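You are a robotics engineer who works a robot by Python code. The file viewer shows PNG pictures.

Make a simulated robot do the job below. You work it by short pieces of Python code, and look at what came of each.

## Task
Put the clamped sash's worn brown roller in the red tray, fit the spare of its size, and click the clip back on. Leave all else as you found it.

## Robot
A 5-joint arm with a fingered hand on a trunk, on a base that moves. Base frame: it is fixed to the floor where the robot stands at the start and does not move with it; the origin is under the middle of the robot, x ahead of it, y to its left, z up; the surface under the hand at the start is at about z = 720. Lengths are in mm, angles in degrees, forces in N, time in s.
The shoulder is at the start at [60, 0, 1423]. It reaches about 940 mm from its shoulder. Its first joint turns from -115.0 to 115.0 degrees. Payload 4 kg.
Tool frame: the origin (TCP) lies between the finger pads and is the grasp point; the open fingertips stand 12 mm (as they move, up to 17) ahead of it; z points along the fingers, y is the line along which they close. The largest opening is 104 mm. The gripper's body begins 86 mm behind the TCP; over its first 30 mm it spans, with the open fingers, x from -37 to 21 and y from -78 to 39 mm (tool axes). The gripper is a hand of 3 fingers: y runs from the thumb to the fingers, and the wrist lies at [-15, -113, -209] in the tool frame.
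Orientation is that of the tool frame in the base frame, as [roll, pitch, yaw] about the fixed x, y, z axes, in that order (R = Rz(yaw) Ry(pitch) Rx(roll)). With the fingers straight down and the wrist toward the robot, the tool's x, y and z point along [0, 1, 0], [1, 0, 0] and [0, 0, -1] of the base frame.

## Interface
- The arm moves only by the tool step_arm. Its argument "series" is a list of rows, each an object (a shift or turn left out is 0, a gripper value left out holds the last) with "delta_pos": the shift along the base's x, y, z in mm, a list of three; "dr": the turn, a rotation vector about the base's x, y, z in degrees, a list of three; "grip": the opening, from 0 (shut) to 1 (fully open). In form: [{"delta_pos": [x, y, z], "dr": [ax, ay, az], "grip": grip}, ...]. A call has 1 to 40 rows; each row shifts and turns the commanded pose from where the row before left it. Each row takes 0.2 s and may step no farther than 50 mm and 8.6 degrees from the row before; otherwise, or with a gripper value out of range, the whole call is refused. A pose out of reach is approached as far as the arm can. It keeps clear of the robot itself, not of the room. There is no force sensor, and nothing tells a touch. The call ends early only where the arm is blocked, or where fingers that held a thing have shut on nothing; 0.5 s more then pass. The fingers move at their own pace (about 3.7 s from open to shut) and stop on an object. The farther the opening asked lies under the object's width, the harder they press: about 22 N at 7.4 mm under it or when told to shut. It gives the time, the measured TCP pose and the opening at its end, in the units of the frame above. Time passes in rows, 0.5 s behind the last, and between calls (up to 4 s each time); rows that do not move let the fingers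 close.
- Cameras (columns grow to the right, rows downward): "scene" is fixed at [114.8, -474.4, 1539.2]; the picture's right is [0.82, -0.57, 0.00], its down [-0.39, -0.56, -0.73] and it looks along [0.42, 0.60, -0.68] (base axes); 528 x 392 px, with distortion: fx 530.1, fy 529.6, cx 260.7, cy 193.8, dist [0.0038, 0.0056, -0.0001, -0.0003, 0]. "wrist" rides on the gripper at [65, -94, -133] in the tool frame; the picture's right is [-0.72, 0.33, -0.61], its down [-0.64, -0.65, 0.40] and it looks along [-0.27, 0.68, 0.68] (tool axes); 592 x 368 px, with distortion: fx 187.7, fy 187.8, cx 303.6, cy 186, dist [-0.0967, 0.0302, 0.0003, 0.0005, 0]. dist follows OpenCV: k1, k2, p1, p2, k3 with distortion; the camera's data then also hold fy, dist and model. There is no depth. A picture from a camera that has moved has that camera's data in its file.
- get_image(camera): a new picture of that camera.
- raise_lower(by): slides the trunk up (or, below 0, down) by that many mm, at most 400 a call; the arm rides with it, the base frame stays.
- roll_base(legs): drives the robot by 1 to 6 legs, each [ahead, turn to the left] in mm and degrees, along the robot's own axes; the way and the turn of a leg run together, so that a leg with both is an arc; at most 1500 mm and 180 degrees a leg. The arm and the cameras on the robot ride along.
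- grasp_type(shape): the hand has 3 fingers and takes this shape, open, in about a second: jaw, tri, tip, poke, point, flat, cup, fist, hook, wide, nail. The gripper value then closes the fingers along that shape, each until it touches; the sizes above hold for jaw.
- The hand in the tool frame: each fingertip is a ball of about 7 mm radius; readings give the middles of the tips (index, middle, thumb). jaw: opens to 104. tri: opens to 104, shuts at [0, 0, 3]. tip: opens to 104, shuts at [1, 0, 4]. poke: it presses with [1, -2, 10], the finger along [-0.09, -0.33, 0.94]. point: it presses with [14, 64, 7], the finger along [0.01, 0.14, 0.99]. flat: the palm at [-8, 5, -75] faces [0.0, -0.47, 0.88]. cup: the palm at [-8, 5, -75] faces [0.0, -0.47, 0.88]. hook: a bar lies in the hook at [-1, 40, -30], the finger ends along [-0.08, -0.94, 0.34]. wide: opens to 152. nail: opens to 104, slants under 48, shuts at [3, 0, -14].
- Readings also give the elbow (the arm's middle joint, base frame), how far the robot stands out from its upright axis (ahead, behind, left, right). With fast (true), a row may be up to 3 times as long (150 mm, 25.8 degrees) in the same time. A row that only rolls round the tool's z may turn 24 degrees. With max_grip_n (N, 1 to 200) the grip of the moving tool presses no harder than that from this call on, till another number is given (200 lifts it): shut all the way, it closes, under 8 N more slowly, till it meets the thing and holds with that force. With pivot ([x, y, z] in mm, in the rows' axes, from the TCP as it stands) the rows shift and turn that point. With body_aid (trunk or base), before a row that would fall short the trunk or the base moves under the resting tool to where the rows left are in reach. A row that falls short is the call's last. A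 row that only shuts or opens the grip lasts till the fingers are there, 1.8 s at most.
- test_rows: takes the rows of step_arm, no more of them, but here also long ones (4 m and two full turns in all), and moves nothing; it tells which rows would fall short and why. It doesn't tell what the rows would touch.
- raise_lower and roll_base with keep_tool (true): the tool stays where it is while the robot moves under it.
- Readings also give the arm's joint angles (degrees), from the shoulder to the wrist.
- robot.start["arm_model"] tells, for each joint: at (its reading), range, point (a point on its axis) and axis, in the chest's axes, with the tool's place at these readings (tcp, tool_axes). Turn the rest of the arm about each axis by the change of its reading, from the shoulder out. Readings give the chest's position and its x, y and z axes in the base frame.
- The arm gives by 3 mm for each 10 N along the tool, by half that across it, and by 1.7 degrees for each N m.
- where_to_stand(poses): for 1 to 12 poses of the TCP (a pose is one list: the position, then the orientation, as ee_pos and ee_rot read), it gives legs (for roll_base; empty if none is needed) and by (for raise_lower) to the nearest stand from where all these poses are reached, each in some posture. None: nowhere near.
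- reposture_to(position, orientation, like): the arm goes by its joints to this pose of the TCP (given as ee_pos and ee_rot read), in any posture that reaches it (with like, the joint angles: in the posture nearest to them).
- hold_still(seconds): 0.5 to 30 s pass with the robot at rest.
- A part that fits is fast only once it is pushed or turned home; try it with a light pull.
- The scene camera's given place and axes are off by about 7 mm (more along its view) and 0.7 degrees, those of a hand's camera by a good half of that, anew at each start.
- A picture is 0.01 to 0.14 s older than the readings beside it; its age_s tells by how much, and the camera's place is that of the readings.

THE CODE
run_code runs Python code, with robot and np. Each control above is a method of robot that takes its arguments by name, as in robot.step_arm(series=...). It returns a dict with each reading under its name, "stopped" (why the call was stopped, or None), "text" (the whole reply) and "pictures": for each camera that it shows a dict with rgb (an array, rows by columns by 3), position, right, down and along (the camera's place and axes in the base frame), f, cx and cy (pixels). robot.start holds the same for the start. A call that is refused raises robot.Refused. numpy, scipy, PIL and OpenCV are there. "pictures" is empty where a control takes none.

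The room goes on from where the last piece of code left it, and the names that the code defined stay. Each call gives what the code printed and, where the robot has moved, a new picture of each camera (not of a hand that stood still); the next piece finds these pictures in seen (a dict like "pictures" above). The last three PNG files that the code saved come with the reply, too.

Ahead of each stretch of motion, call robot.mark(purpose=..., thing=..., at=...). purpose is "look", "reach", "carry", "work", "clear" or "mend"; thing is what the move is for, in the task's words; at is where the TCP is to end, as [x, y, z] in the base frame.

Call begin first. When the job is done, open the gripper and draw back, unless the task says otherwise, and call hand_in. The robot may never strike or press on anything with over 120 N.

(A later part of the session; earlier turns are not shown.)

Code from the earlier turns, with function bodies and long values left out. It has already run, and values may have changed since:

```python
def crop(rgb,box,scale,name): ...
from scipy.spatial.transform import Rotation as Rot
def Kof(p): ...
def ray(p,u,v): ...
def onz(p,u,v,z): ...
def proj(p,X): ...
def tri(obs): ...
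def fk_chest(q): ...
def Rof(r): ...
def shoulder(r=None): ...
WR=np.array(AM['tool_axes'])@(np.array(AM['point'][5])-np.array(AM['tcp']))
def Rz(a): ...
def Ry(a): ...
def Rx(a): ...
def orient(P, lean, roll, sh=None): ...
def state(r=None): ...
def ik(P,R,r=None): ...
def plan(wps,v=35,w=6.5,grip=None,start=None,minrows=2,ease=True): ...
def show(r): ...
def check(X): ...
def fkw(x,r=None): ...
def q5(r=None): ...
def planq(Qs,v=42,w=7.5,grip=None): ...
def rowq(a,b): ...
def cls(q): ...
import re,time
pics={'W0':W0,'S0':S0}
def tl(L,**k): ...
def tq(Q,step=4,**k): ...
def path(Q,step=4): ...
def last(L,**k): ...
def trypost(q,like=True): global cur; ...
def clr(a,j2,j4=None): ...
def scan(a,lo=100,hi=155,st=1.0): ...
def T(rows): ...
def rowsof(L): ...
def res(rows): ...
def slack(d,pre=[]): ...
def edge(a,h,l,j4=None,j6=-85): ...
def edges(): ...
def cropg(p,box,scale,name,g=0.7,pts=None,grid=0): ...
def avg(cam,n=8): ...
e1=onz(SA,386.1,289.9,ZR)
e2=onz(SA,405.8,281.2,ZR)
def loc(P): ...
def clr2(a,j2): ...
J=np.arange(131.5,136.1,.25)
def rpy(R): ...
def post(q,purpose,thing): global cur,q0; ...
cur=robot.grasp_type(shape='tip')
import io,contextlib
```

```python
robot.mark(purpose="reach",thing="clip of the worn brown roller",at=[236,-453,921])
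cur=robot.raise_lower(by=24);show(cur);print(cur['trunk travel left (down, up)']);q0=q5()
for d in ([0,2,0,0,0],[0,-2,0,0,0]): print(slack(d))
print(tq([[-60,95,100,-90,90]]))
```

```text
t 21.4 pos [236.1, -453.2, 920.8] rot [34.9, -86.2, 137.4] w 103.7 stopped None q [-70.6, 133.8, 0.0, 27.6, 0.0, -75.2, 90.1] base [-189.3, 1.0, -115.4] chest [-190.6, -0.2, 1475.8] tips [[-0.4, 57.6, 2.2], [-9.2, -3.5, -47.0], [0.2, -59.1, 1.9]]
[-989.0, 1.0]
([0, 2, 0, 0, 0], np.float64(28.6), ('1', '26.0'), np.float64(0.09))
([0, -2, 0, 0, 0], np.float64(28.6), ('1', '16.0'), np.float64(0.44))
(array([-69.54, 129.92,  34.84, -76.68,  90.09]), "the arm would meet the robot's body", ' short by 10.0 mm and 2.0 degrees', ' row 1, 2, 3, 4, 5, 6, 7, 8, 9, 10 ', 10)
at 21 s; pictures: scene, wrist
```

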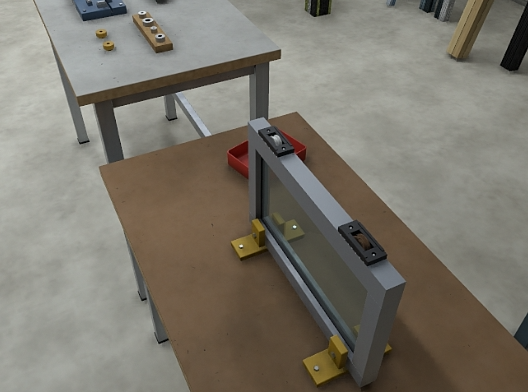

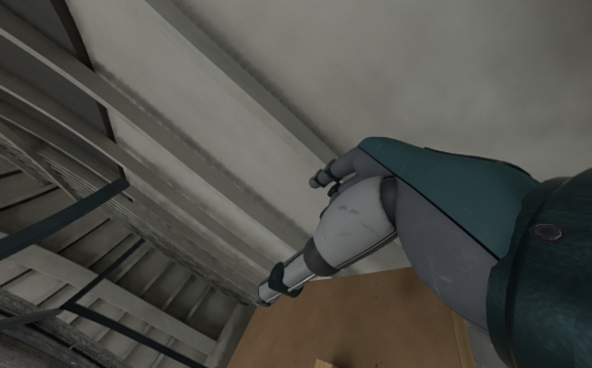

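```python
print(fkw(q0)[0],cur['ee_pos'])
ok=False
for j4 in (5,6.5,7.5,8.5,9.5):
    for j2 in np.arange(134.6,131.9,-.3):
        b=io.StringIO()
        with contextlib.redirect_stdout(b): ok=post([-70.5,j2,j4,80-j2-j4,90],"reach","clip of the worn brown roller")
        if ok: print(b.getvalue());break
    if ok: break
    print(j4,'refused')
```

```text
[ 235.26 -452.64  920.3 ] [236.1, -453.2, 920.8]
5 refused
6.5 refused
7.5 refused
8.5 refused
9.5 refused
at 21 s; pictures: scene, wrist
```

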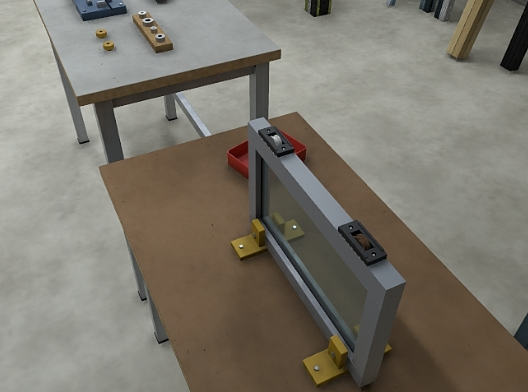

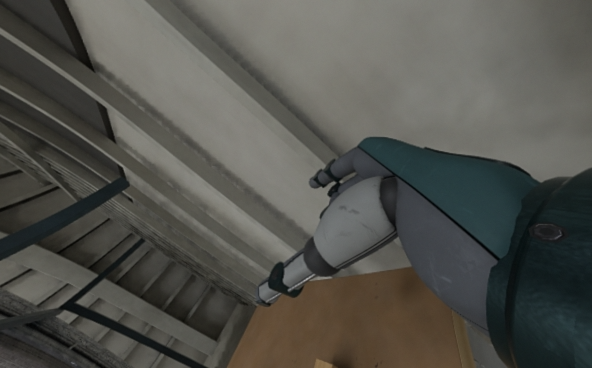

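```python
ok=False
for j4 in (10,10.5,11,11.5,12,13):
    for j2 in (133.6,133.8,133.4):
        b=io.StringIO()
        with contextlib.redirect_stdout(b): ok=post([-70.5,j2,j4,78-j2-j4,90],"reach","clip of the worn brown roller")
        if ok: print(b.getvalue());break
    if ok: break
    print(j4,'refused')
for d in ([0,2,0,0,0],[0,-2,0,0,0],[0,0,-2,2,0],[0,0,-4,4,0],[0,0,0,-5,0],[2,0,0,0,0]): print(slack(d))
```

```text
10 refused
10.5 refused
11 refused
11.5 refused
12 refused
t 22.4 pos [257.5, -476.6, 953.1] rot [38.1, -82.5, 134.0] w 103.7 stopped the arm was blocked (arm near the robot's body); the commanded pose is now the measured one q [-70.5, 133.8, 0.0, 21.2, 0.0, -72.5, 89.9] base [-189.3, 1.0, -115.4] chest [-189.7, 0.0, 1475.7] tips [[-0.4, 57.6, 2.2], [-9.2, -3.5, -47.0], [0.2, -59.1, 1.9]]
asked [ 285.66 -504.25 1002.72] [-70.5, 133.6, 13, -68.6, 90]

([0, 2, 0, 0, 0], np.float64(28.7), ('1', '20.0'), np.float64(0.3))
([0, -2, 0, 0, 0], np.float64(28.7), ('1', '18.0'), np.float64(0.37))
([0, 0, -2, 2, 0], np.float64(12.4), 'OK', None)
([0, 0, -4, 4, 0], np.float64(24.9), 'OK', None)
([0, 0, 0, -5, 0], np.float64(20.6), 'OK', None)
([2, 0, 0, 0, 0], np.float64(22.2), 'OK', None)
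at 22 s; pictures: scene, wrist
```

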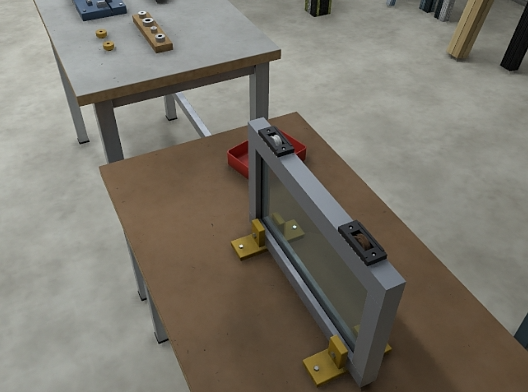

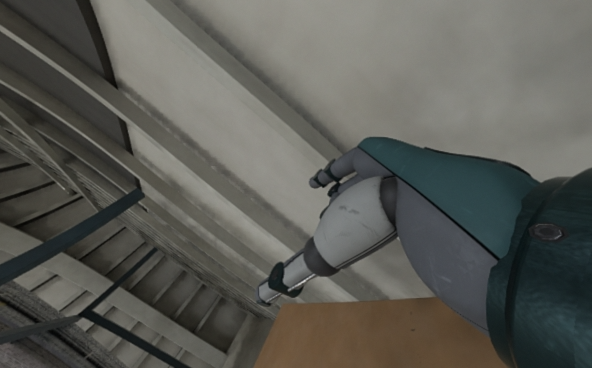

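```python
def poseq(q,dr=0):
    P,R=fkw(q);u=P+R@WR-shoulder();u/=np.linalg.norm(u);return P+u*dr,R
def rowsF(F): return [dict(delta_pos=(b[0]-a[0]).tolist(),dr=np.degrees(Rot.from_matrix(b[1]@a[1].T).as_rotvec()).tolist()) for a,b in zip(F,F[1:])]
S=q0[1]+q0[2]+q0[3]
t0=time.time()
j4s=np.arange(19.5,2.9,-1.5)
for j2 in (133.6,134.0):
  for dr in (-.6,-.4,-.2,-.1,0,.1,.2,.4,.8,1.5):
    F=[fkw(q0)]+[poseq([q0[0],j2,j,S-j2-j,q0[4]],dr*min(1,(21-j)/6)) for j in j4s]
    print(j2,dr,res(rowsF(F)))
print(j4s,time.time()-t0)
```

```text
133.6 -0.6 ('2, 3, 4, 5, 6, 7, 8, 9, 10, 11, 12', '5.0')
133.6 -0.4 ('3, 4, 5, 6, 7, 8, 9, 10, 11, 12', '9.0')
133.6 -0.2 ('3, 4, 5, 6, 7, 8, 9, 10, 11, 12', '5.0')
133.6 -0.1 ('3, 4, 5, 6, 7, 8, 9, 10, 11, 12', '5.0')
133.6 0 ('6, 7, 8, 9, 10, 11, 12', '5.0')
133.6 0.1 ('6, 7, 8, 9, 10, 11, 12', '5.0')
133.6 0.2 ('7, 8, 9, 10, 11, 12', '5.0')
133.6 0.4 ('8, 9, 11, 12', '8.0')
133.6 0.8 ('4, 7, 8, 9, 10, 11, 12', '9.0')
133.6 1.5 ('3, 5, 7, 8, 9, 10, 11, 12', '9.0')
134.0 -0.6 ('4, 5, 6, 7, 8, 9, 10, 11, 12', '9.0')
134.0 -0.4 ('4, 6, 7, 8, 9, 10, 11, 12', '5.0')
134.0 -0.2 ('5, 6, 7, 8, 9, 10, 11, 12', '9.0')
134.0 -0.1 ('7, 8, 9, 10, 11, 12', '9.0')
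134.0 0 ('7, 8, 9, 10, 11, 12', '8.0')
134.0 0.1 ('7, 8, 9, 10, 11, 12', '7.0')
134.0 0.2 ('8, 9, 10, 11, 12', '9.0')
134.0 0.4 ('5, 7, 8, 9, 10, 11, 12', '9.0')
134.0 0.8 ('4, 7, 8, 9, 10, 11, 12', '9.0')
134.0 1.5 ('2, 3, 7, 8, 9, 10, 11, 12', '8.0')
[19.5 18.  16.5 15.  13.5 12.  10.5  9.   7.5  6.   4.5  3. ] 3.6970579624176025
at 22 s; pictures: scene, wrist
```

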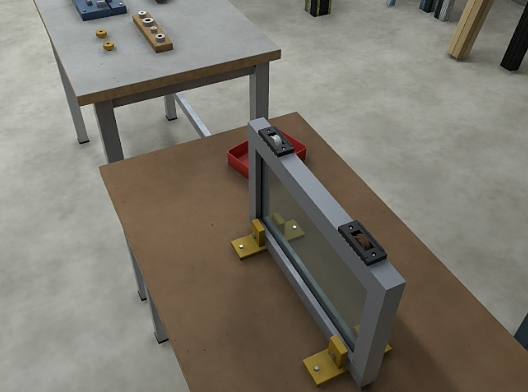

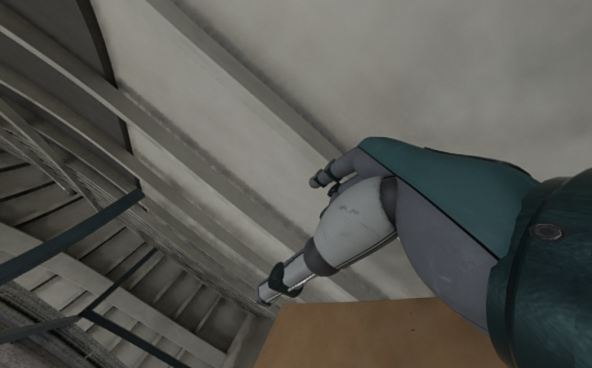

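```python
rng=np.random.default_rng(0);t0=time.time()
def build(seq,S=S): return rowsF([fkw(q0)]+[poseq([q0[0],133.7,j,S-133.7-j,q0[4]],d) for j,d in seq])
base=[(19.5,.05),(18,.1),(16.5,.15),(15,.2),(13.5,.2)]
print(res(build(base)))
pool=[base];best=base;n=0
while time.time()-t0<100:
    sq=pool[int(len(pool)*rng.random()**2)] if rng.random()<.6 else pool[rng.integers(len(pool))]
    j,d=sq[-1]
    if len(sq)>22: continue
    if rng.random()<.3 and j>9.5: new=sq+[(j+rng.uniform(-.3,.8),d+rng.uniform(0,2.5))]
    else: new=sq+[(j-rng.uniform(1.2,1.8),d+rng.normal(0,.35))]
    n+=1
    if res(build(new))=='OK':
        pool.append(new);pool.sort(key=lambda s:s[-1][0]+.15*len(s))
        if new[-1][0]<best[-1][0]: best=new
        if best[-1][0]<4.2: break
print(n,len(pool),np.round(best,2))
```

```text
OK
37 26 [[19.5   0.05]
 [18.    0.1 ]
 [16.5   0.15]
 [15.    0.2 ]
 [13.5   0.2 ]
 [11.89  0.13]
 [10.34  0.66]
 [ 8.61  1.17]
 [ 7.23  1.08]
 [ 5.58  1.15]
 [ 4.19  1.52]]
at 22 s; pictures: scene, wrist
```

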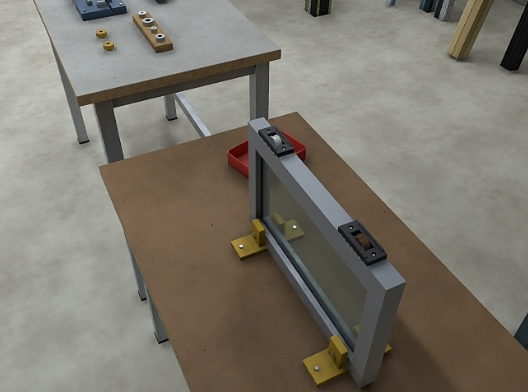

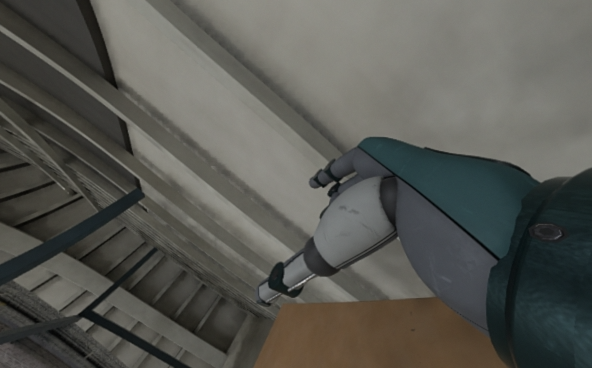

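```python
rows=build(best);print(res(rows))
robot.mark(purpose="reach",thing="clip of the worn brown roller",at=fkw([q0[0],133.7,4.2,S-137.9,q0[4]])[0].tolist())
cur=robot.step_arm(series=rows);print(cur['text']);q0=q5()
for d in ([0,2,0,0,0],[0,-2,0,0,0],[0,0,-1,1,0],[0,0,2,-2,0],[0,0,0,-5,0],[0,0,0,5,0],[2,0,0,0,0],[-2,0,0,0,0]): print(slack(d))
```

```text
OK
time: 23.9
ee_pos: [283.8, -500.8, 977.1]
ee_rot: [37.5, -82.6, 134.7]
gripper_width: 103.7
shape: tip
fingertips: [[-0.4, 57.6, 2.2], [-9.2, -3.5, -47.0], [0.2, -59.1, 1.9]]
joint angles: [-70.6, 132.4, 0.0, 17.3, 0.0, -67.1, 89.9]
elbow: [-57.0, -212.6, 1218.9]
out of reach, approached as far as the arm can: row 5 (row 5: the arm would meet the robot's body; short by 7.0 mm and 0.0 degrees)
joints allow a turn about the tool's z of: [0.0, 0.0]
trunk travel left (down, up): [-989.0, 1.0]
robot x, y, heading: [-189.3, 1.0, -115.4]
stands out: [317.0, 286.0, 669.0, 326.0]
chest position: [-189.3, -0.3, 1476.3]
chest axes: [[-0.4284, -0.9036, 0.0], [0.9036, -0.4284, -0.0004], [0.0003, -0.0002, 1.0]]
([0, 2, 0, 0, 0], np.float64(29.1), ('1', '19.0'), np.float64(0.35))
([0, -2, 0, 0, 0], np.float64(29.1), ('1', '29.0'), np.float64(0.0))
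([0, 0, -1, 1, 0], np.float64(6.2), ('1', '3.0'), np.float64(0.52))
([0, 0, 2, -2, 0], np.float64(12.4), ('1', '11.0'), np.float64(0.12))
([0, 0, 0, -5, 0], np.float64(20.6), ('1', '19.0'), np.float64(0.08))
([0, 0, 0, 5, 0], np.float64(20.6), ('1', '19.0'), np.float64(0.08))
([2, 0, 0, 0, 0], np.float64(23.4), ('1', '16.0'), np.float64(0.31))
([-2, 0, 0, 0, 0], np.float64(23.4), ('1', '22.0'), np.float64(0.06))
at 24 s; pictures: scene, wrist
```

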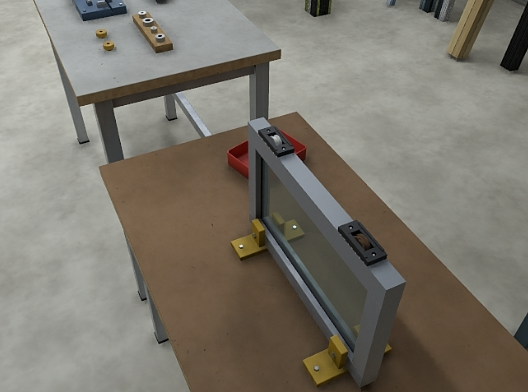

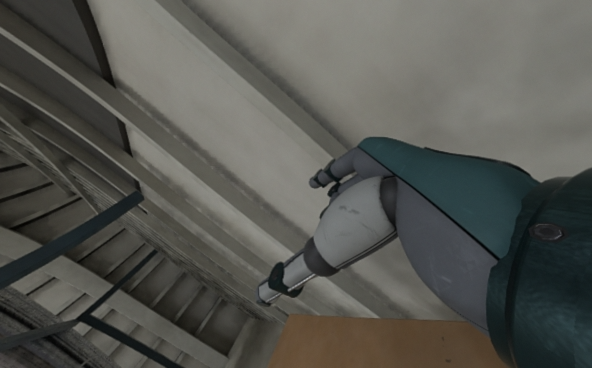

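```python
J2=np.r_[104,106,108,120,128,130,np.arange(131,136.1,.5),138,141,145]
print('    ',*['%5.1f'%j for j in J2])
for j4 in (30,45):
    print('%4.1f'%j4,*['  '+cls([-70.5,j2,j4,90-j2-j4,90]) for j2 in J2])
print(robot.test_rows(series=[{}])['text'],[cur['ee_pos']+Rof(cur)@np.array(t) for t in cur['fingertips']])
S=q0[1]+q0[2]+q0[3]
for dr in (0,.1,.2,.3,.5,.7,1,1.5):
    F=[fkw(q0),poseq(q0,dr)]
    print(dr,[res(rowsF(F+[poseq(q0+d,dr)])) for d in ([0,2,0,0,0],[0,-2,0,0,0],[0,0,0,-2,0])])
```

```text
104.0 106.0 108.0 120.0 128.0 130.0 131.0 131.5 132.0 132.5 133.0 133.5 134.0 134.5 135.0 135.5 136.0 138.0 141.0 145.0
30.0   trk   trk   trk   trk   trk   trk   trk   trk   trk   alt   alt   trk   trk   trk   trk   trk   trk   trk   trk   trk
45.0   trk   trk   trk   trk   trk   trk   trk   trk   trk   alt   alt   trk   trk   trk   trk   trk   trk   trk    -    trk
every row is in reach
fingertips at the last pose, as now bent (base frame): [[276.0, -558.0, 982.0], [238.0, -491.0, 963.0], [293.0, -442.0, 973.0]] [array([ 277.98, -557.98,  981.44]), array([ 238.77, -492.03,  962.9 ]), array([ 293.89, -442.69,  972.86])]
0 [('2', '19.0'), ('2', '29.0'), 'OK']
0.1 [('2', '22.0'), ('2', '27.0'), 'OK']
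0.2 [('2', '29.0'), ('2', '24.0'), 'OK']
0.3 [('2', '29.0'), ('2', '24.0'), 'OK']
0.5 [('2', '28.0'), ('2', '25.0'), 'OK']
0.7 [('2', '26.0'), ('2', '25.0'), 'OK']
1 [('2', '23.0'), ('2', '27.0'), 'OK']
1.5 [('2', '29.0'), ('2', '25.0'), 'OK']
at 24 s; pictures: scene, wrist
```

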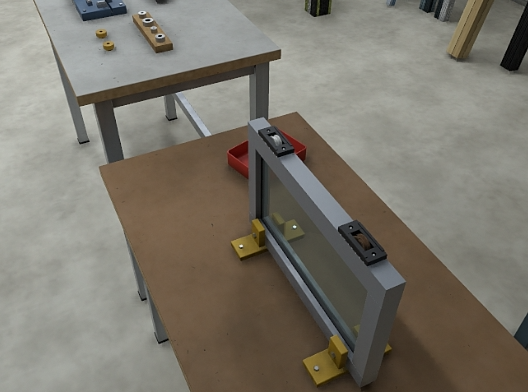

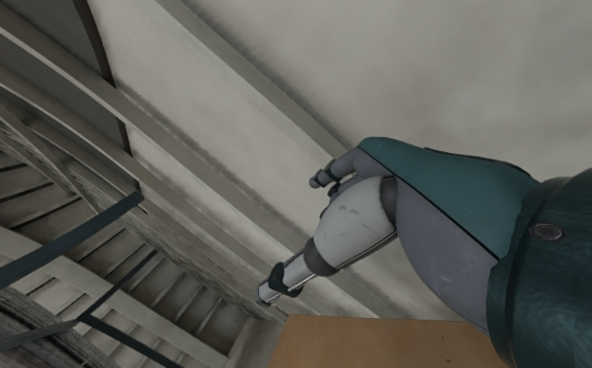

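```python
def window(a=-70.5,j4=55,mid=None):
    f=lambda m: cls([a,m,j4,100-m-j4,90]) in ('alt','OK ')
    if mid is None:
        c=[m for m in np.arange(131,136,.3) if f(m)]
        if not c: return None
        mid=np.mean(c)
    out=[]
    for e in (mid-3,mid+3):
        h,l=mid,e
        for _ in range(7):
            m=(h+l)/2
            if f(m): h=m
            else: l=m
        out.append(round(float(h+l)/2,2))
    return out
for a in (-66,-67,-68,-70.5,-74,-80,-111): print(a,window(a))
```

```text
-66 None
-67 None
-68 [132.24, 133.01]
-70.5 [132.47, 133.01]
-74 None
-80 None
-111 [132.26, 133.04]
at 24 s; pictures: scene, wrist
```

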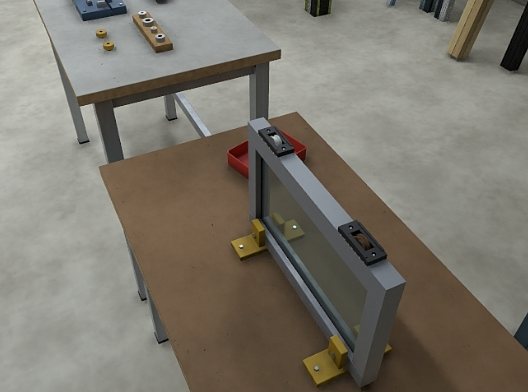

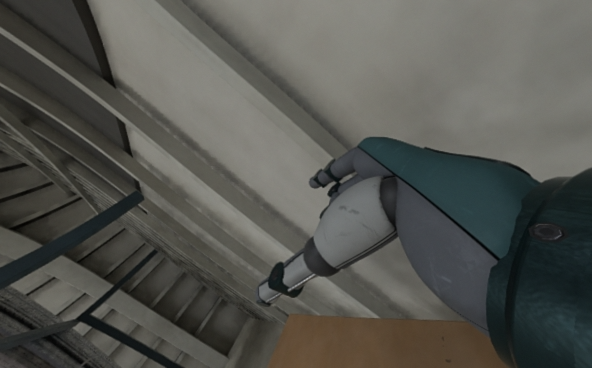

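```python
def dirs():
    P,R=fkw(q0);u=P+R@WR-shoulder();u/=np.linalg.norm(u);t=np.array([0,0,1.])-u[2]*u;t/=np.linalg.norm(t);return u,t
def rt(dt,dr):
    u,t=dirs();return dict(delta_pos=(t*dt+u*dr).tolist())
DR=np.round(np.arange(-.4,1.21,.1),2)
def table(pre=[],dts=(4,6,9,12,16,20),DR=DR):
    print('    ',*['%5.2f'%d for d in DR])
    for dt in dts:
        o=[res(pre+[rt(dt,d)]) for d in DR];print('%4.0f'%dt,*['   OK' if x=='OK' else '%5s'%x[1] for x in o])
table()
```

```text
-0.40 -0.30 -0.20 -0.10 -0.00  0.10  0.20  0.30  0.40  0.50  0.60  0.70  0.80  0.90  1.00  1.10  1.20
   4   4.0   4.0   4.0   4.0   4.0    OK    OK    OK    OK    OK    OK    OK   3.0   3.0   4.0   4.0   4.0
   6   6.0   6.0   6.0   5.0   5.0   5.0   3.0    OK    OK    OK   3.0   4.0   4.0   5.0   5.0   5.0   5.0
   9   9.0   9.0   9.0   9.0   9.0   9.0   8.0   7.0    OK    OK    OK   3.0   5.0   6.0   6.0   7.0   7.0
  12  12.0  12.0  12.0  12.0  12.0  12.0  12.0  11.0   9.0    OK    OK    OK    OK   5.0   8.0   8.0   9.0
  16  16.0  16.0  16.0  16.0  16.0  15.0  15.0  15.0  14.0  13.0  10.0    OK   7.0    OK   8.0   8.0   8.0
  20  20.0  20.0  20.0  20.0  20.0  20.0  20.0  19.0  19.0  19.0  19.0  18.0  16.0  10.0  10.0  10.0  10.0
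at 24 s; pictures: scene, wrist
```

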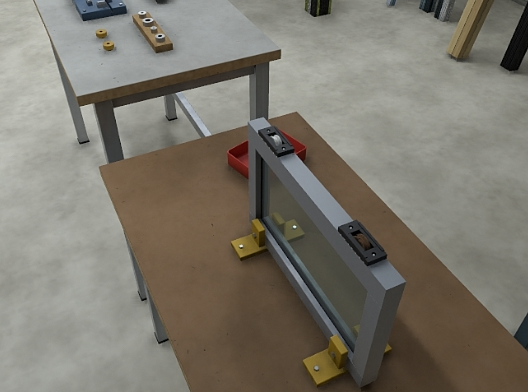

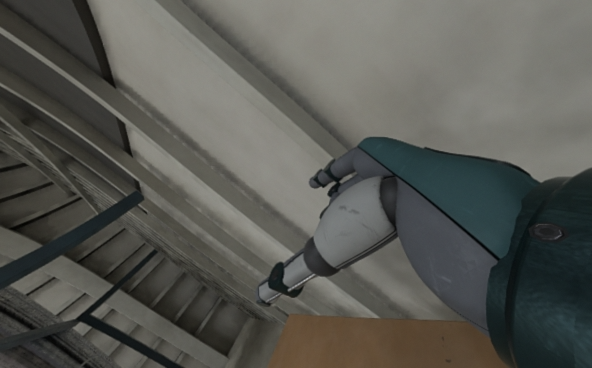

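```python
def centre(pre,dt,lo=-1.0,hi=1.5,st=.05):
    ds=np.arange(lo,hi,st);ok=np.array([res(pre+[rt(dt,d)])=='OK' for d in ds])
    runs=[];i=0
    while i<len(ds):
        if ok[i]:
            j=i
            while j+1<len(ds) and ok[j+1]: j+=1
            runs.append((j-i+1,ds[i],ds[j]));i=j
        i+=1
    return sorted([(n,round(float(a),2),round(float(b),2)) for n,a,b in runs],reverse=True)
pre=[rt(9,.5)];c=centre(pre,9,-.2,.8);print(c)
pre.append(rt(9,(c[0][1]+c[0][2])/2))
cur=robot.step_arm(series=pre);show(cur);print([l for l in cur['text'].split('\n') if 'reach' in l]);q0=q5()
print(window());table(dts=(6,9,12,16,20))
```

```text
[(7, -0.2, 0.1), (3, 0.25, 0.35), (1, 0.75, 0.75)]
t 24.5 pos [283.8, -500.8, 976.9] rot [37.9, -82.7, 134.4] w 103.7 stopped stopped in row 2: the arm was blocked (arm near the robot's body); the commanded pose is now the measured one q [-70.6, 132.8, 0.0, 16.6, 0.0, -66.7, 89.9] base [-189.3, 1.0, -115.4] chest [-189.6, 0.0, 1476.3] tips [[-0.4, 57.6, 2.2], [-9.2, -3.5, -47.0], [0.2, -59.1, 1.9]]
[]
[132.11, 132.93]
     -0.40 -0.30 -0.20 -0.10 -0.00  0.10  0.20  0.30  0.40  0.50  0.60  0.70  0.80  0.90  1.00  1.10  1.20
   6   5.0   5.0   4.0   3.0   3.0    OK    OK    OK    OK    OK    OK    OK   4.0   4.0   5.0   5.0   5.0
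   9   8.0   7.0   7.0   7.0   6.0   6.0   3.0    OK    OK    OK    OK    OK    OK   5.0   6.0   6.0   7.0
  12  11.0  11.0  11.0   9.0   9.0   8.0   8.0   6.0   3.0    OK    OK    OK    OK    OK   5.0   8.0   8.0
  16  14.0  13.0  13.0  13.0  12.0  12.0  11.0  11.0   9.0    OK    OK    OK    OK   8.0   8.0   8.0    OK
  20  18.0  18.0  18.0  18.0  16.0  16.0  16.0  15.0  14.0  13.0  11.0    OK    OK   6.0  10.0    OK  10.0
at 24 s; pictures: scene, wrist
```

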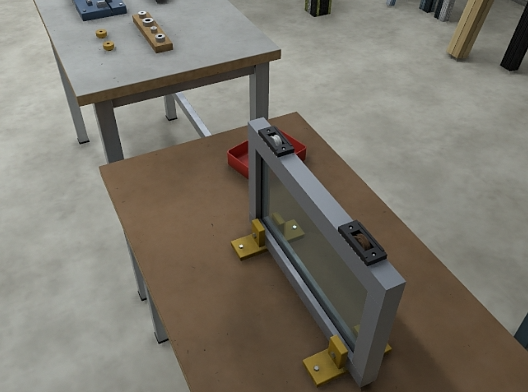

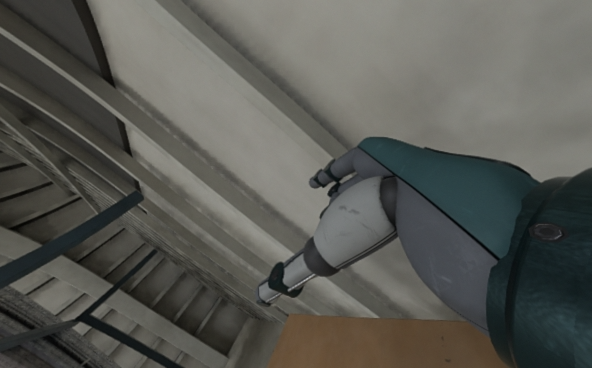

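```python
def go(rows,**k):
    global cur,q0
    cur=robot.step_arm(series=rows,**k);show(cur);print([l for l in cur['text'].split('\n') if 'reach' in l]);q0=q5()
pre=[rt(7,.42),rt(7,.28)];print(res(pre))
go(pre)
print(window());table(dts=(6,9,12,16,20))
```

```text
OK
t 25.4 pos [290.3, -506.0, 983.6] rot [37.9, -82.7, 134.4] w 103.7 stopped None q [-70.6, 132.2, 0.0, 15.9, 0.0, -65.4, 89.9] base [-189.3, 1.0, -115.4] chest [-189.4, -0.2, 1476.3] tips [[-0.4, 57.6, 2.2], [-9.2, -3.5, -47.0], [0.2, -59.1, 1.9]]
[]
None
     -0.40 -0.30 -0.20 -0.10 -0.00  0.10  0.20  0.30  0.40  0.50  0.60  0.70  0.80  0.90  1.00  1.10  1.20
   6   6.0   6.0   6.0   6.0   6.0   6.0   6.0   6.0   6.0   6.0   6.0   6.0   6.0   6.0   6.0   6.0   6.0
   9   9.0   7.0   9.0   9.0   4.0   5.0   9.0    OK   9.0   9.0   9.0   9.0   9.0   9.0   9.0   9.0   5.0
  12  12.0   9.0  12.0  12.0  12.0  12.0   6.0  12.0    OK  12.0  12.0  12.0  12.0  12.0  12.0   6.0  12.0
  16  16.0  16.0  12.0  12.0  16.0  16.0  16.0   8.0  16.0  16.0  16.0  16.0  16.0  16.0  16.0  16.0  16.0
  20  20.0  20.0  20.0  15.0  15.0  20.0  20.0  20.0  20.0  20.0  10.0  20.0  20.0  20.0  20.0  10.0  20.0
at 25 s; pictures: scene, wrist
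```

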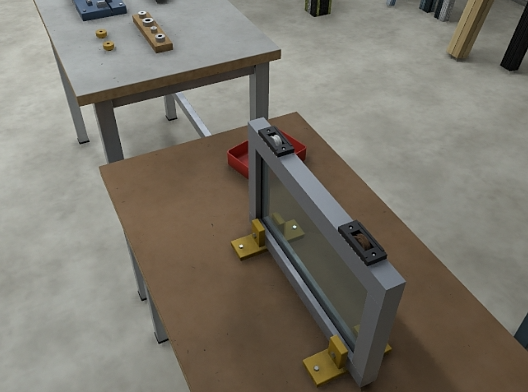

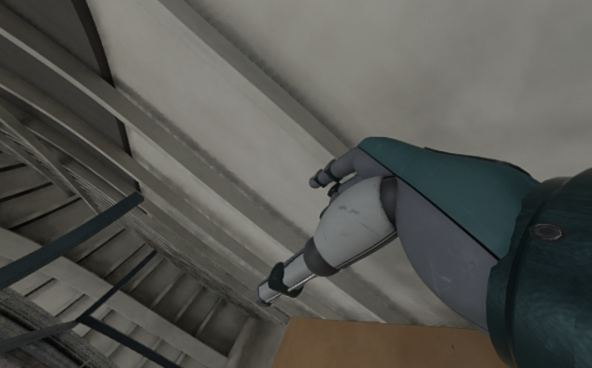

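```python
ok=False
for q in ([-70.5,98,70,-80,90],[-60,98,70,-80,90],[-80,98,70,-80,90],[-70.5,70,110,-85,90],[-70.5,45,125,-70,90]):
    ok=post(q,"reach","clip of the worn brown roller")
    if ok: break
if not ok:
    JJ=np.arange(131.4,133.3,.1)
    print('     ',*['%5.1f'%j for j in JJ])
    for a in (-66.5,-67,-67.5,-68,-69,-70.5,-72): print('%5.1f'%a,*['    o' if cls([a,j,55,45-j,90]) in('alt','OK ') else '    #' for j in JJ])
```

```text
[-70.5, 98, 70, -80, 90] [ 288.65 -506.02 1076.21] refused it found no way there; nothing moved
[-60, 98, 70, -80, 90] [ 197.89 -590.3  1076.22] refused it found no way there; nothing moved
[-80, 98, 70, -80, 90] [ 356.29 -416.64 1076.2 ] refused it found no way there; nothing moved
[-70.5, 70, 110, -85, 90] [ 238.33 -455.95 1197.12] refused it found no way there; nothing moved
[-70.5, 45, 125, -70, 90] [ 234.34 -451.97 1321.09] refused it found no way there; nothing moved
      131.4 131.5 131.6 131.7 131.8 131.9 132.0 132.1 132.2 132.3 132.4 132.5 132.6 132.7 132.8 132.9 133.0 133.1 133.2 133.3
-66.5     #     #     #     #     #     #     #     #     #     #     #     #     #     #     #     #     #     #     #     #
-67.0     #     #     #     #     #     #     #     #     #     #     #     #     #     #     #     #     #     #     #     #
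-67.5     #     #     #     #     #     #     #     #     #     #     #     #     #     #     #     #     #     #     #     #
-68.0     #     #     #     #     #     #     #     #     #     o     o     o     o     o     #     #     #     #     #     #
-69.0     #     #     #     #     #     #     #     #     #     #     o     o     o     o     #     #     #     #     #     #
-70.5     #     #     #     #     #     #     #     #     #     #     #     #     o     o     #     #     #     #     #     #
-72.0     #     #     #     #     #     #     #     #     #     #     #     #     #     #     #     #     #     #     #     #
at 25 s; pictures: scene, wrist
```

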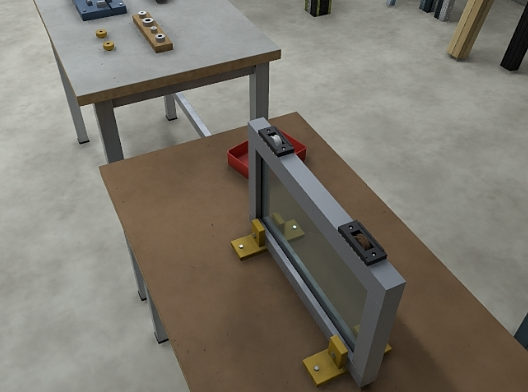

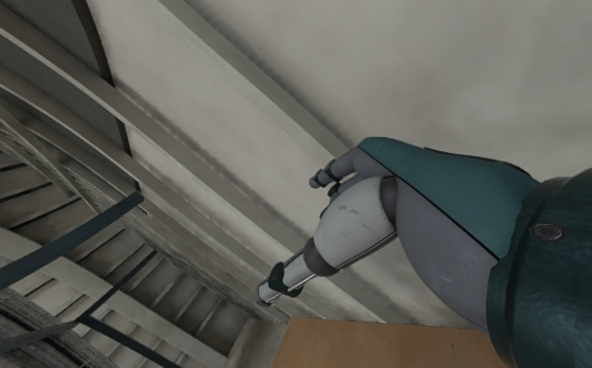

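```python
robot.mark(purpose="reach",thing="clip of the worn brown roller",at=[432,-208,984])
cur=robot.roll_base(legs=[[-330,0]]);show(cur);q0=q5()
```

```text
t 27.8 pos [432.6, -204.9, 984.0] rot [37.9, -82.7, 134.5] w 103.7 stopped None q [-70.6, 132.2, 0.0, 15.8, 0.0, -65.4, 89.9] base [-49.2, 299.6, -115.1] chest [-48.2, 299.1, 1475.1] tips [[-0.4, 57.6, 2.2], [-9.2, -3.5, -47.0], [0.2, -59.1, 1.9]]
at 28 s; pictures: scene, wrist
```

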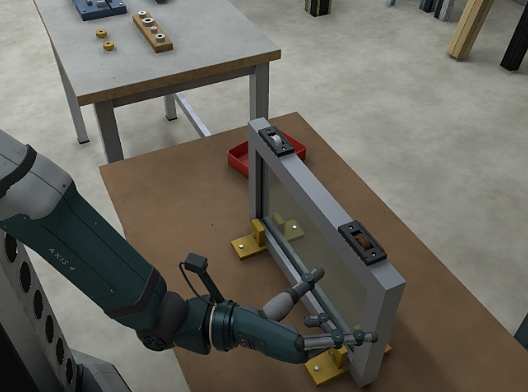

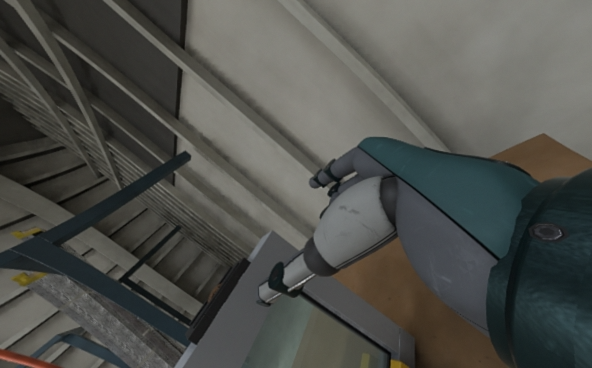

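```python
W7=pics['W7']=avg('wrist');S7=pics['S7']=avg('scene');R7=cur
def tips(r=None):
    r=r or cur;return [np.array(r['ee_pos'])+Rof(r)@np.array(t) for t in r['fingertips']]
print(tips(),Rof(cur).T)
cropg(S7,(130,220,410,380),5.5,'a.png',.6,pts=[[t] for t in tips()]+[[W7['position']],[np.array(cur['ee_pos'])+Rof(cur)@WR]],grid=20)
cropg(W7,(165,220,305,368),8,'b.png',.5,pts=[[e1],[e2]],grid=10)
cropg(S7,(0,120,140,392),4,'c.png',.5)
```

```text
[array([ 426.99, -262.11,  988.32]), array([ 387.52, -196.28,  969.89]), array([ 442.48, -146.75,  979.78])] [[-0.09  0.09  0.99]
 [-0.14 -0.99  0.08]
 [ 0.99 -0.13  0.1 ]]
at 28 s; pictures: a.png, b.png, c.png
```

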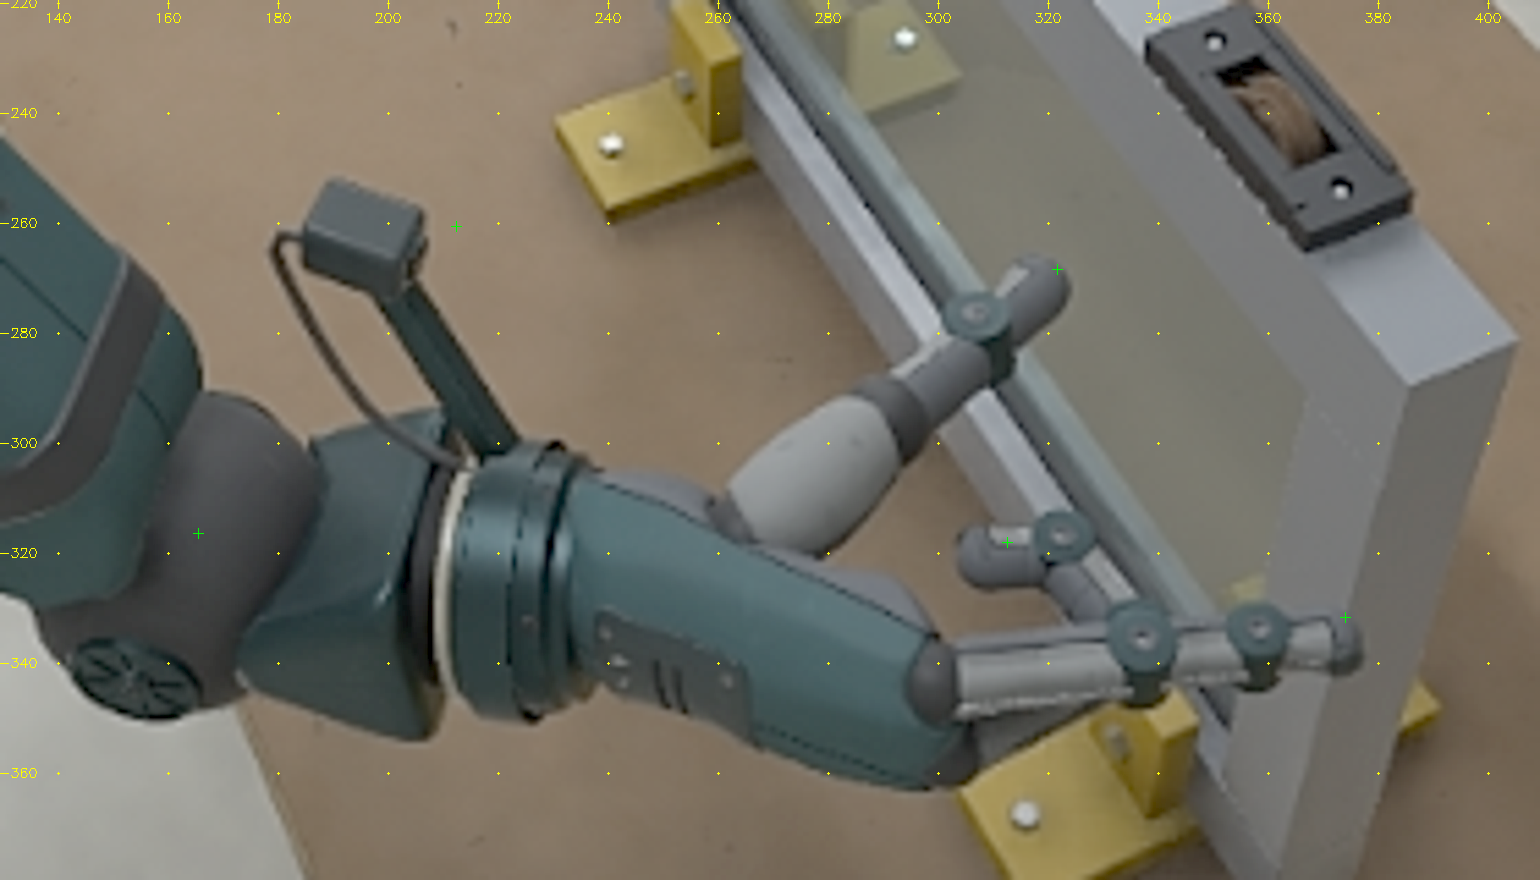

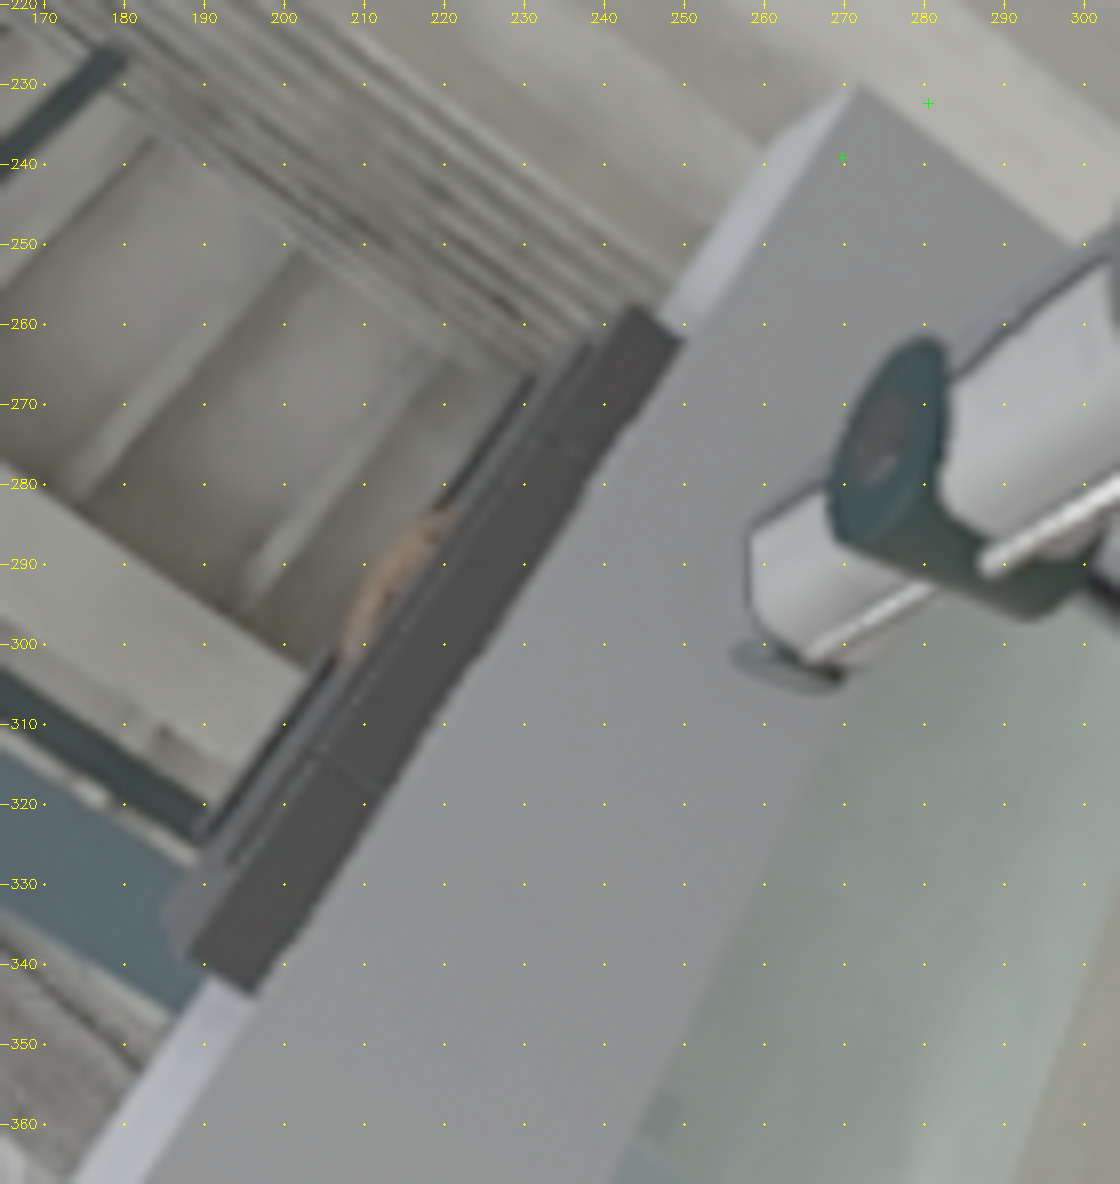

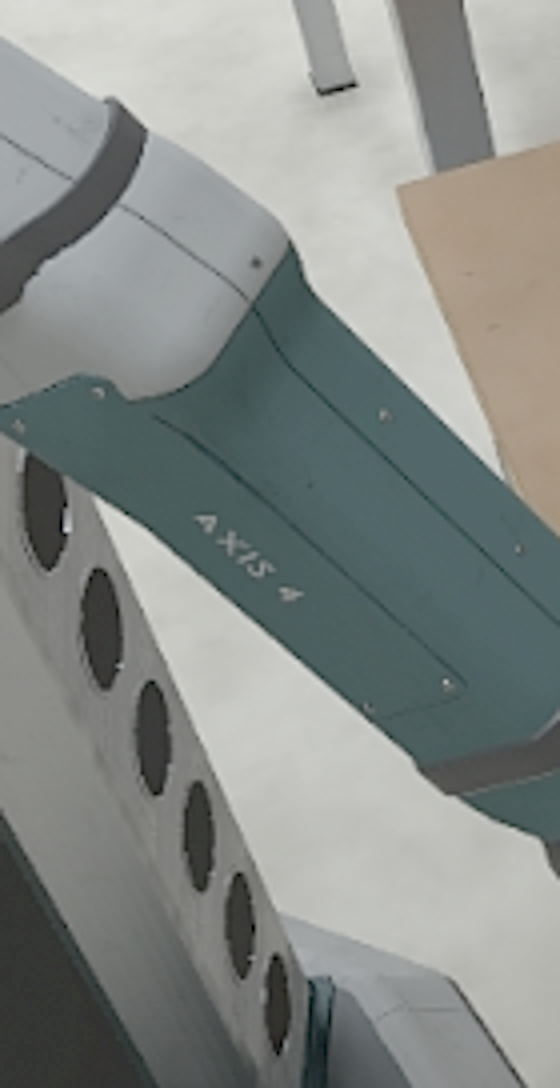

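```python
for n,a,b in (('e1',(386.1,289.9),(272,230)),('e2',(405.8,281.2),(261.5,237)),('D',(367,262.2),(243.5,257.5)),("D'",(366.3,265.7),(250,262)),('A',(337.8,226.6),(188,339)),("A'",(337.7,230.4),(196,344)),('B',(356,219.3),(184,333))):
    print(n,tri([(S7,*a),(W7,*b)]),tri([(S7,a[0]+2.8,a[1]-3.6),(W7,*b)]))
cropg(W7,(240,150,360,320),7,'b.png',.5,pts=[[t] for t in tips()],grid=10)
cropg(S7,(290,255,390,355),11,'a.png',.5,pts=[[t] for t in tips()],grid=10)
```

```text
e1 (array([ 485.8 , -222.89,  989.93]), [array([ 0.3, -3.5]), array([ 3.8, -0.9])]) (array([ 489.76, -223.39,  990.92]), [array([ 0.1, -1.6]), array([ 1.7, -0.4])])
e2 (array([ 516.58, -227.17,  990.32]), [array([ 0.1, -3.7]), array([ 3.7, -0.9])]) (array([ 520.87, -227.69,  991.3 ]), [array([ 0. , -1.8]), array([ 1.8, -0.5])])
D (array([ 490.89, -179.22,  998.88]), [array([-0.3, -3.6]), array([ 4.8, -1.3])]) (array([ 495.69, -179.54,  999.74]), [array([-0.1, -1.9]), array([ 2.5, -0.7])])
D' (array([ 491.16, -179.33,  991.04]), [array([-0.2, -3.3]), array([ 4.4, -1.2])]) (array([ 495.97, -179.61,  991.79]), [array([-0.1, -1.6]), array([ 2. , -0.6])])
A (array([ 500.87, -107.11,  998.51]), [array([-1.1, -3.1]), array([ 6.9, -3.4])]) (array([ 507.64, -106.22,  998.66]), [array([-0.7, -1.9]), array([ 4.2, -2. ])])
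A' (array([ 501.48, -107.35,  990.97]), [array([-1.1, -3.3]), array([ 7.1, -3.6])]) (array([ 508.33, -106.42,  990.92]), [array([-0.7, -2. ]), array([ 4.4, -2.2])])
B (array([ 530.95, -111.52,  999.82]), [array([-1.2, -3.2]), array([ 6.4, -3. ])]) (array([ 537.87, -110.71, 1000.11]), [array([-0.8, -2.1]), array([ 4. , -1.9])])
at 28 s; pictures: b.png, a.png
```

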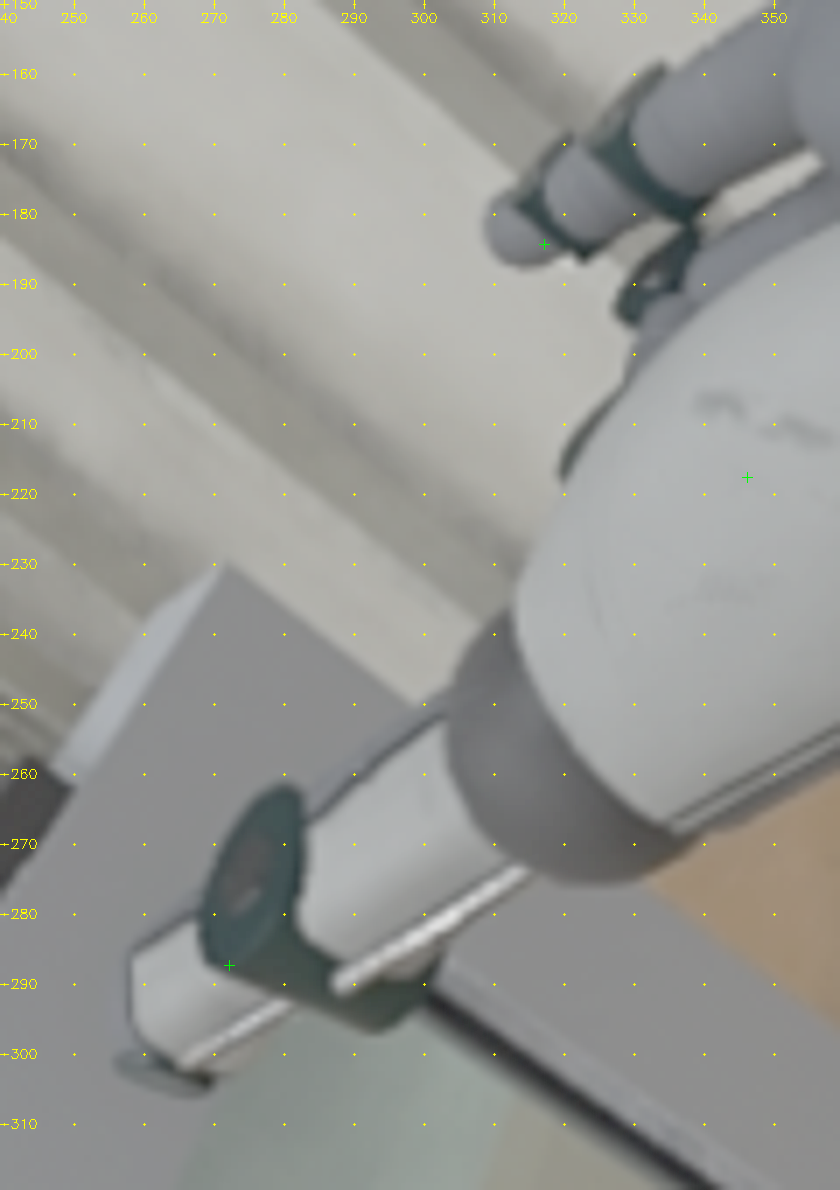

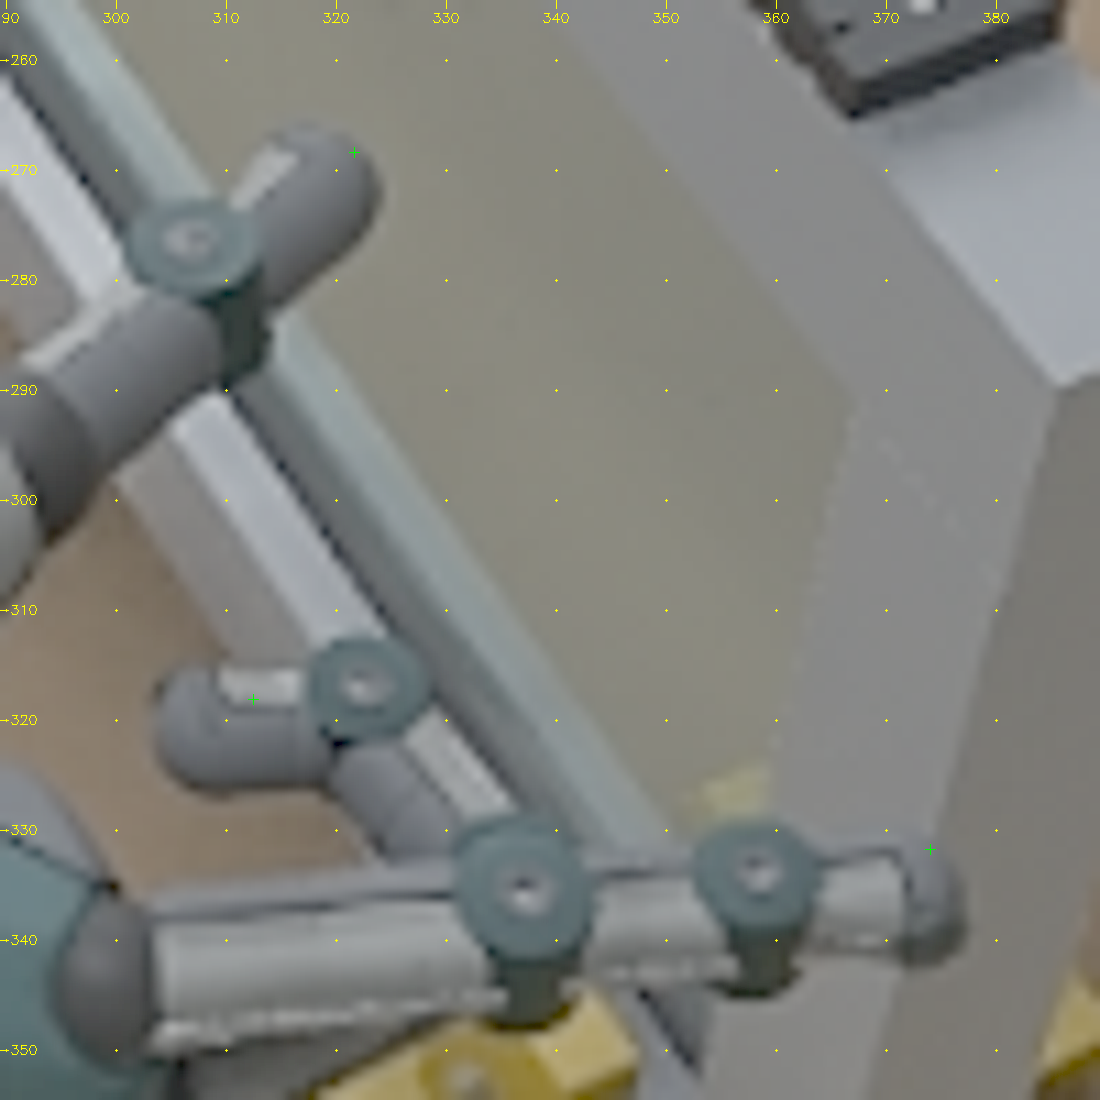

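```python
def rq(d,dr=0,a=None):
    a=q0 if a is None else a
    return rowsF([fkw(a),poseq(a+np.array(d,float),dr)])[0]
DR2=np.round(np.arange(-.5,.81,.1),2)
def table2(ds,pre=[],DR=DR2,a=None):
    print(' '*28,*['%5.2f'%d for d in DR])
    for d in ds:
        o=[res(pre+[rq(d,x,a)]) for x in DR];print('%-28s'%d,*['   OK' if x=='OK' else '%5s'%x[1] for x in o])
table2([[1.5,0,0,0,0],[1.5,0,-1,0,0],[1.5,0,-1,-2,0],[1.5,0,-2,0,0],[1.5,0,-2,-4,0],[1.5,0,-3,0,0],[1.5,0,-4,2,0],[0,0,0,-3,0],[0,0,0,0,-20]])
```

```text
-0.50 -0.40 -0.30 -0.20 -0.10 -0.00  0.10  0.20  0.30  0.40  0.50  0.60  0.70  0.80
[1.5, 0, 0, 0, 0]             18.0  18.0  18.0  18.0  18.0  18.0  18.0  18.0    OK    OK   6.0   9.0   9.0   9.0
[1.5, 0, -1, 0, 0]            20.0  20.0  20.0  20.0  20.0  20.0  20.0  20.0    OK    OK   8.0   8.0  10.0  10.0
[1.5, 0, -1, -2, 0]           24.0  24.0  24.0  24.0  24.0  24.0  24.0  24.0  24.0    OK    OK   9.0  12.0  12.0
[1.5, 0, -2, 0, 0]            26.0  26.0  26.0  26.0  26.0  26.0  26.0  26.0  26.0  25.0  25.0   8.0   8.0    OK
[1.5, 0, -2, -4, 0]           37.0  37.0  37.0  37.0  37.0  37.0  37.0  37.0  37.0  37.0  37.0  37.0  37.0  36.0
[1.5, 0, -3, 0, 0]            33.0  33.0  33.0  33.0  33.0  33.0  33.0  32.0  32.0  32.0  32.0  32.0  32.0  32.0
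[1.5, 0, -4, 2, 0]            35.0  35.0  35.0  35.0  35.0  35.0  35.0  35.0  35.0  35.0  35.0  35.0  35.0  35.0
[0, 0, 0, -3, 0]              13.0  13.0  13.0  13.0  13.0  12.0  12.0    OK    OK    OK    OK   6.0   7.0   9.0
[0, 0, 0, 0, -20]             13.0  13.0  11.0  11.0   7.0   5.0    OK    OK   8.0   9.0   7.0   9.0   9.0   9.0
at 28 s; pictures: scene, wrist
```

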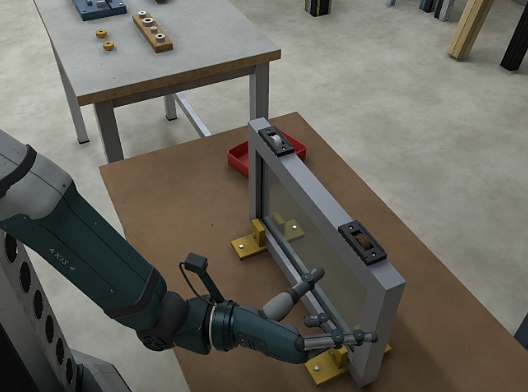

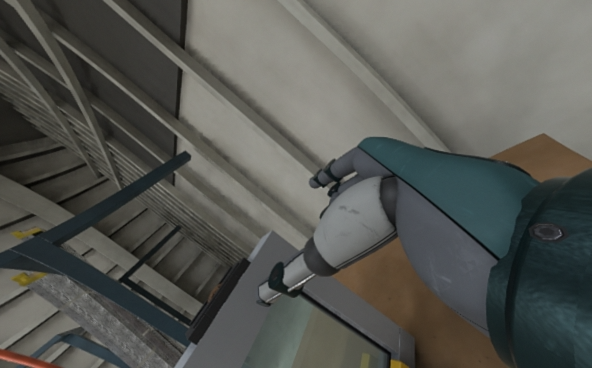

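```python
post([-69.6,135.2,13,-62.2,90],"mend","arm's posture, to reach the clip")
cur=robot.hold_still(seconds=1.5);show(cur);q0=q5()
print(window(a=q0[0]))
```

```text
[-69.6, 135.2, 13, -62.2, 90] [ 415.98 -206.16  958.  ] refused it found no way there; nothing moved
t 29.3 pos [431.3, -207.1, 984.5] rot [37.9, -82.7, 134.5] w 103.7 stopped None q [-70.6, 132.2, 0.0, 15.8, 0.0, -65.4, 89.9] base [-49.2, 299.5, -115.1] chest [-49.4, 298.1, 1475.9] tips [[-0.4, 57.6, 2.2], [-9.2, -3.5, -47.0], [0.2, -59.1, 1.9]]
[132.13, 132.64]
at 29 s; pictures: scene, wrist
```

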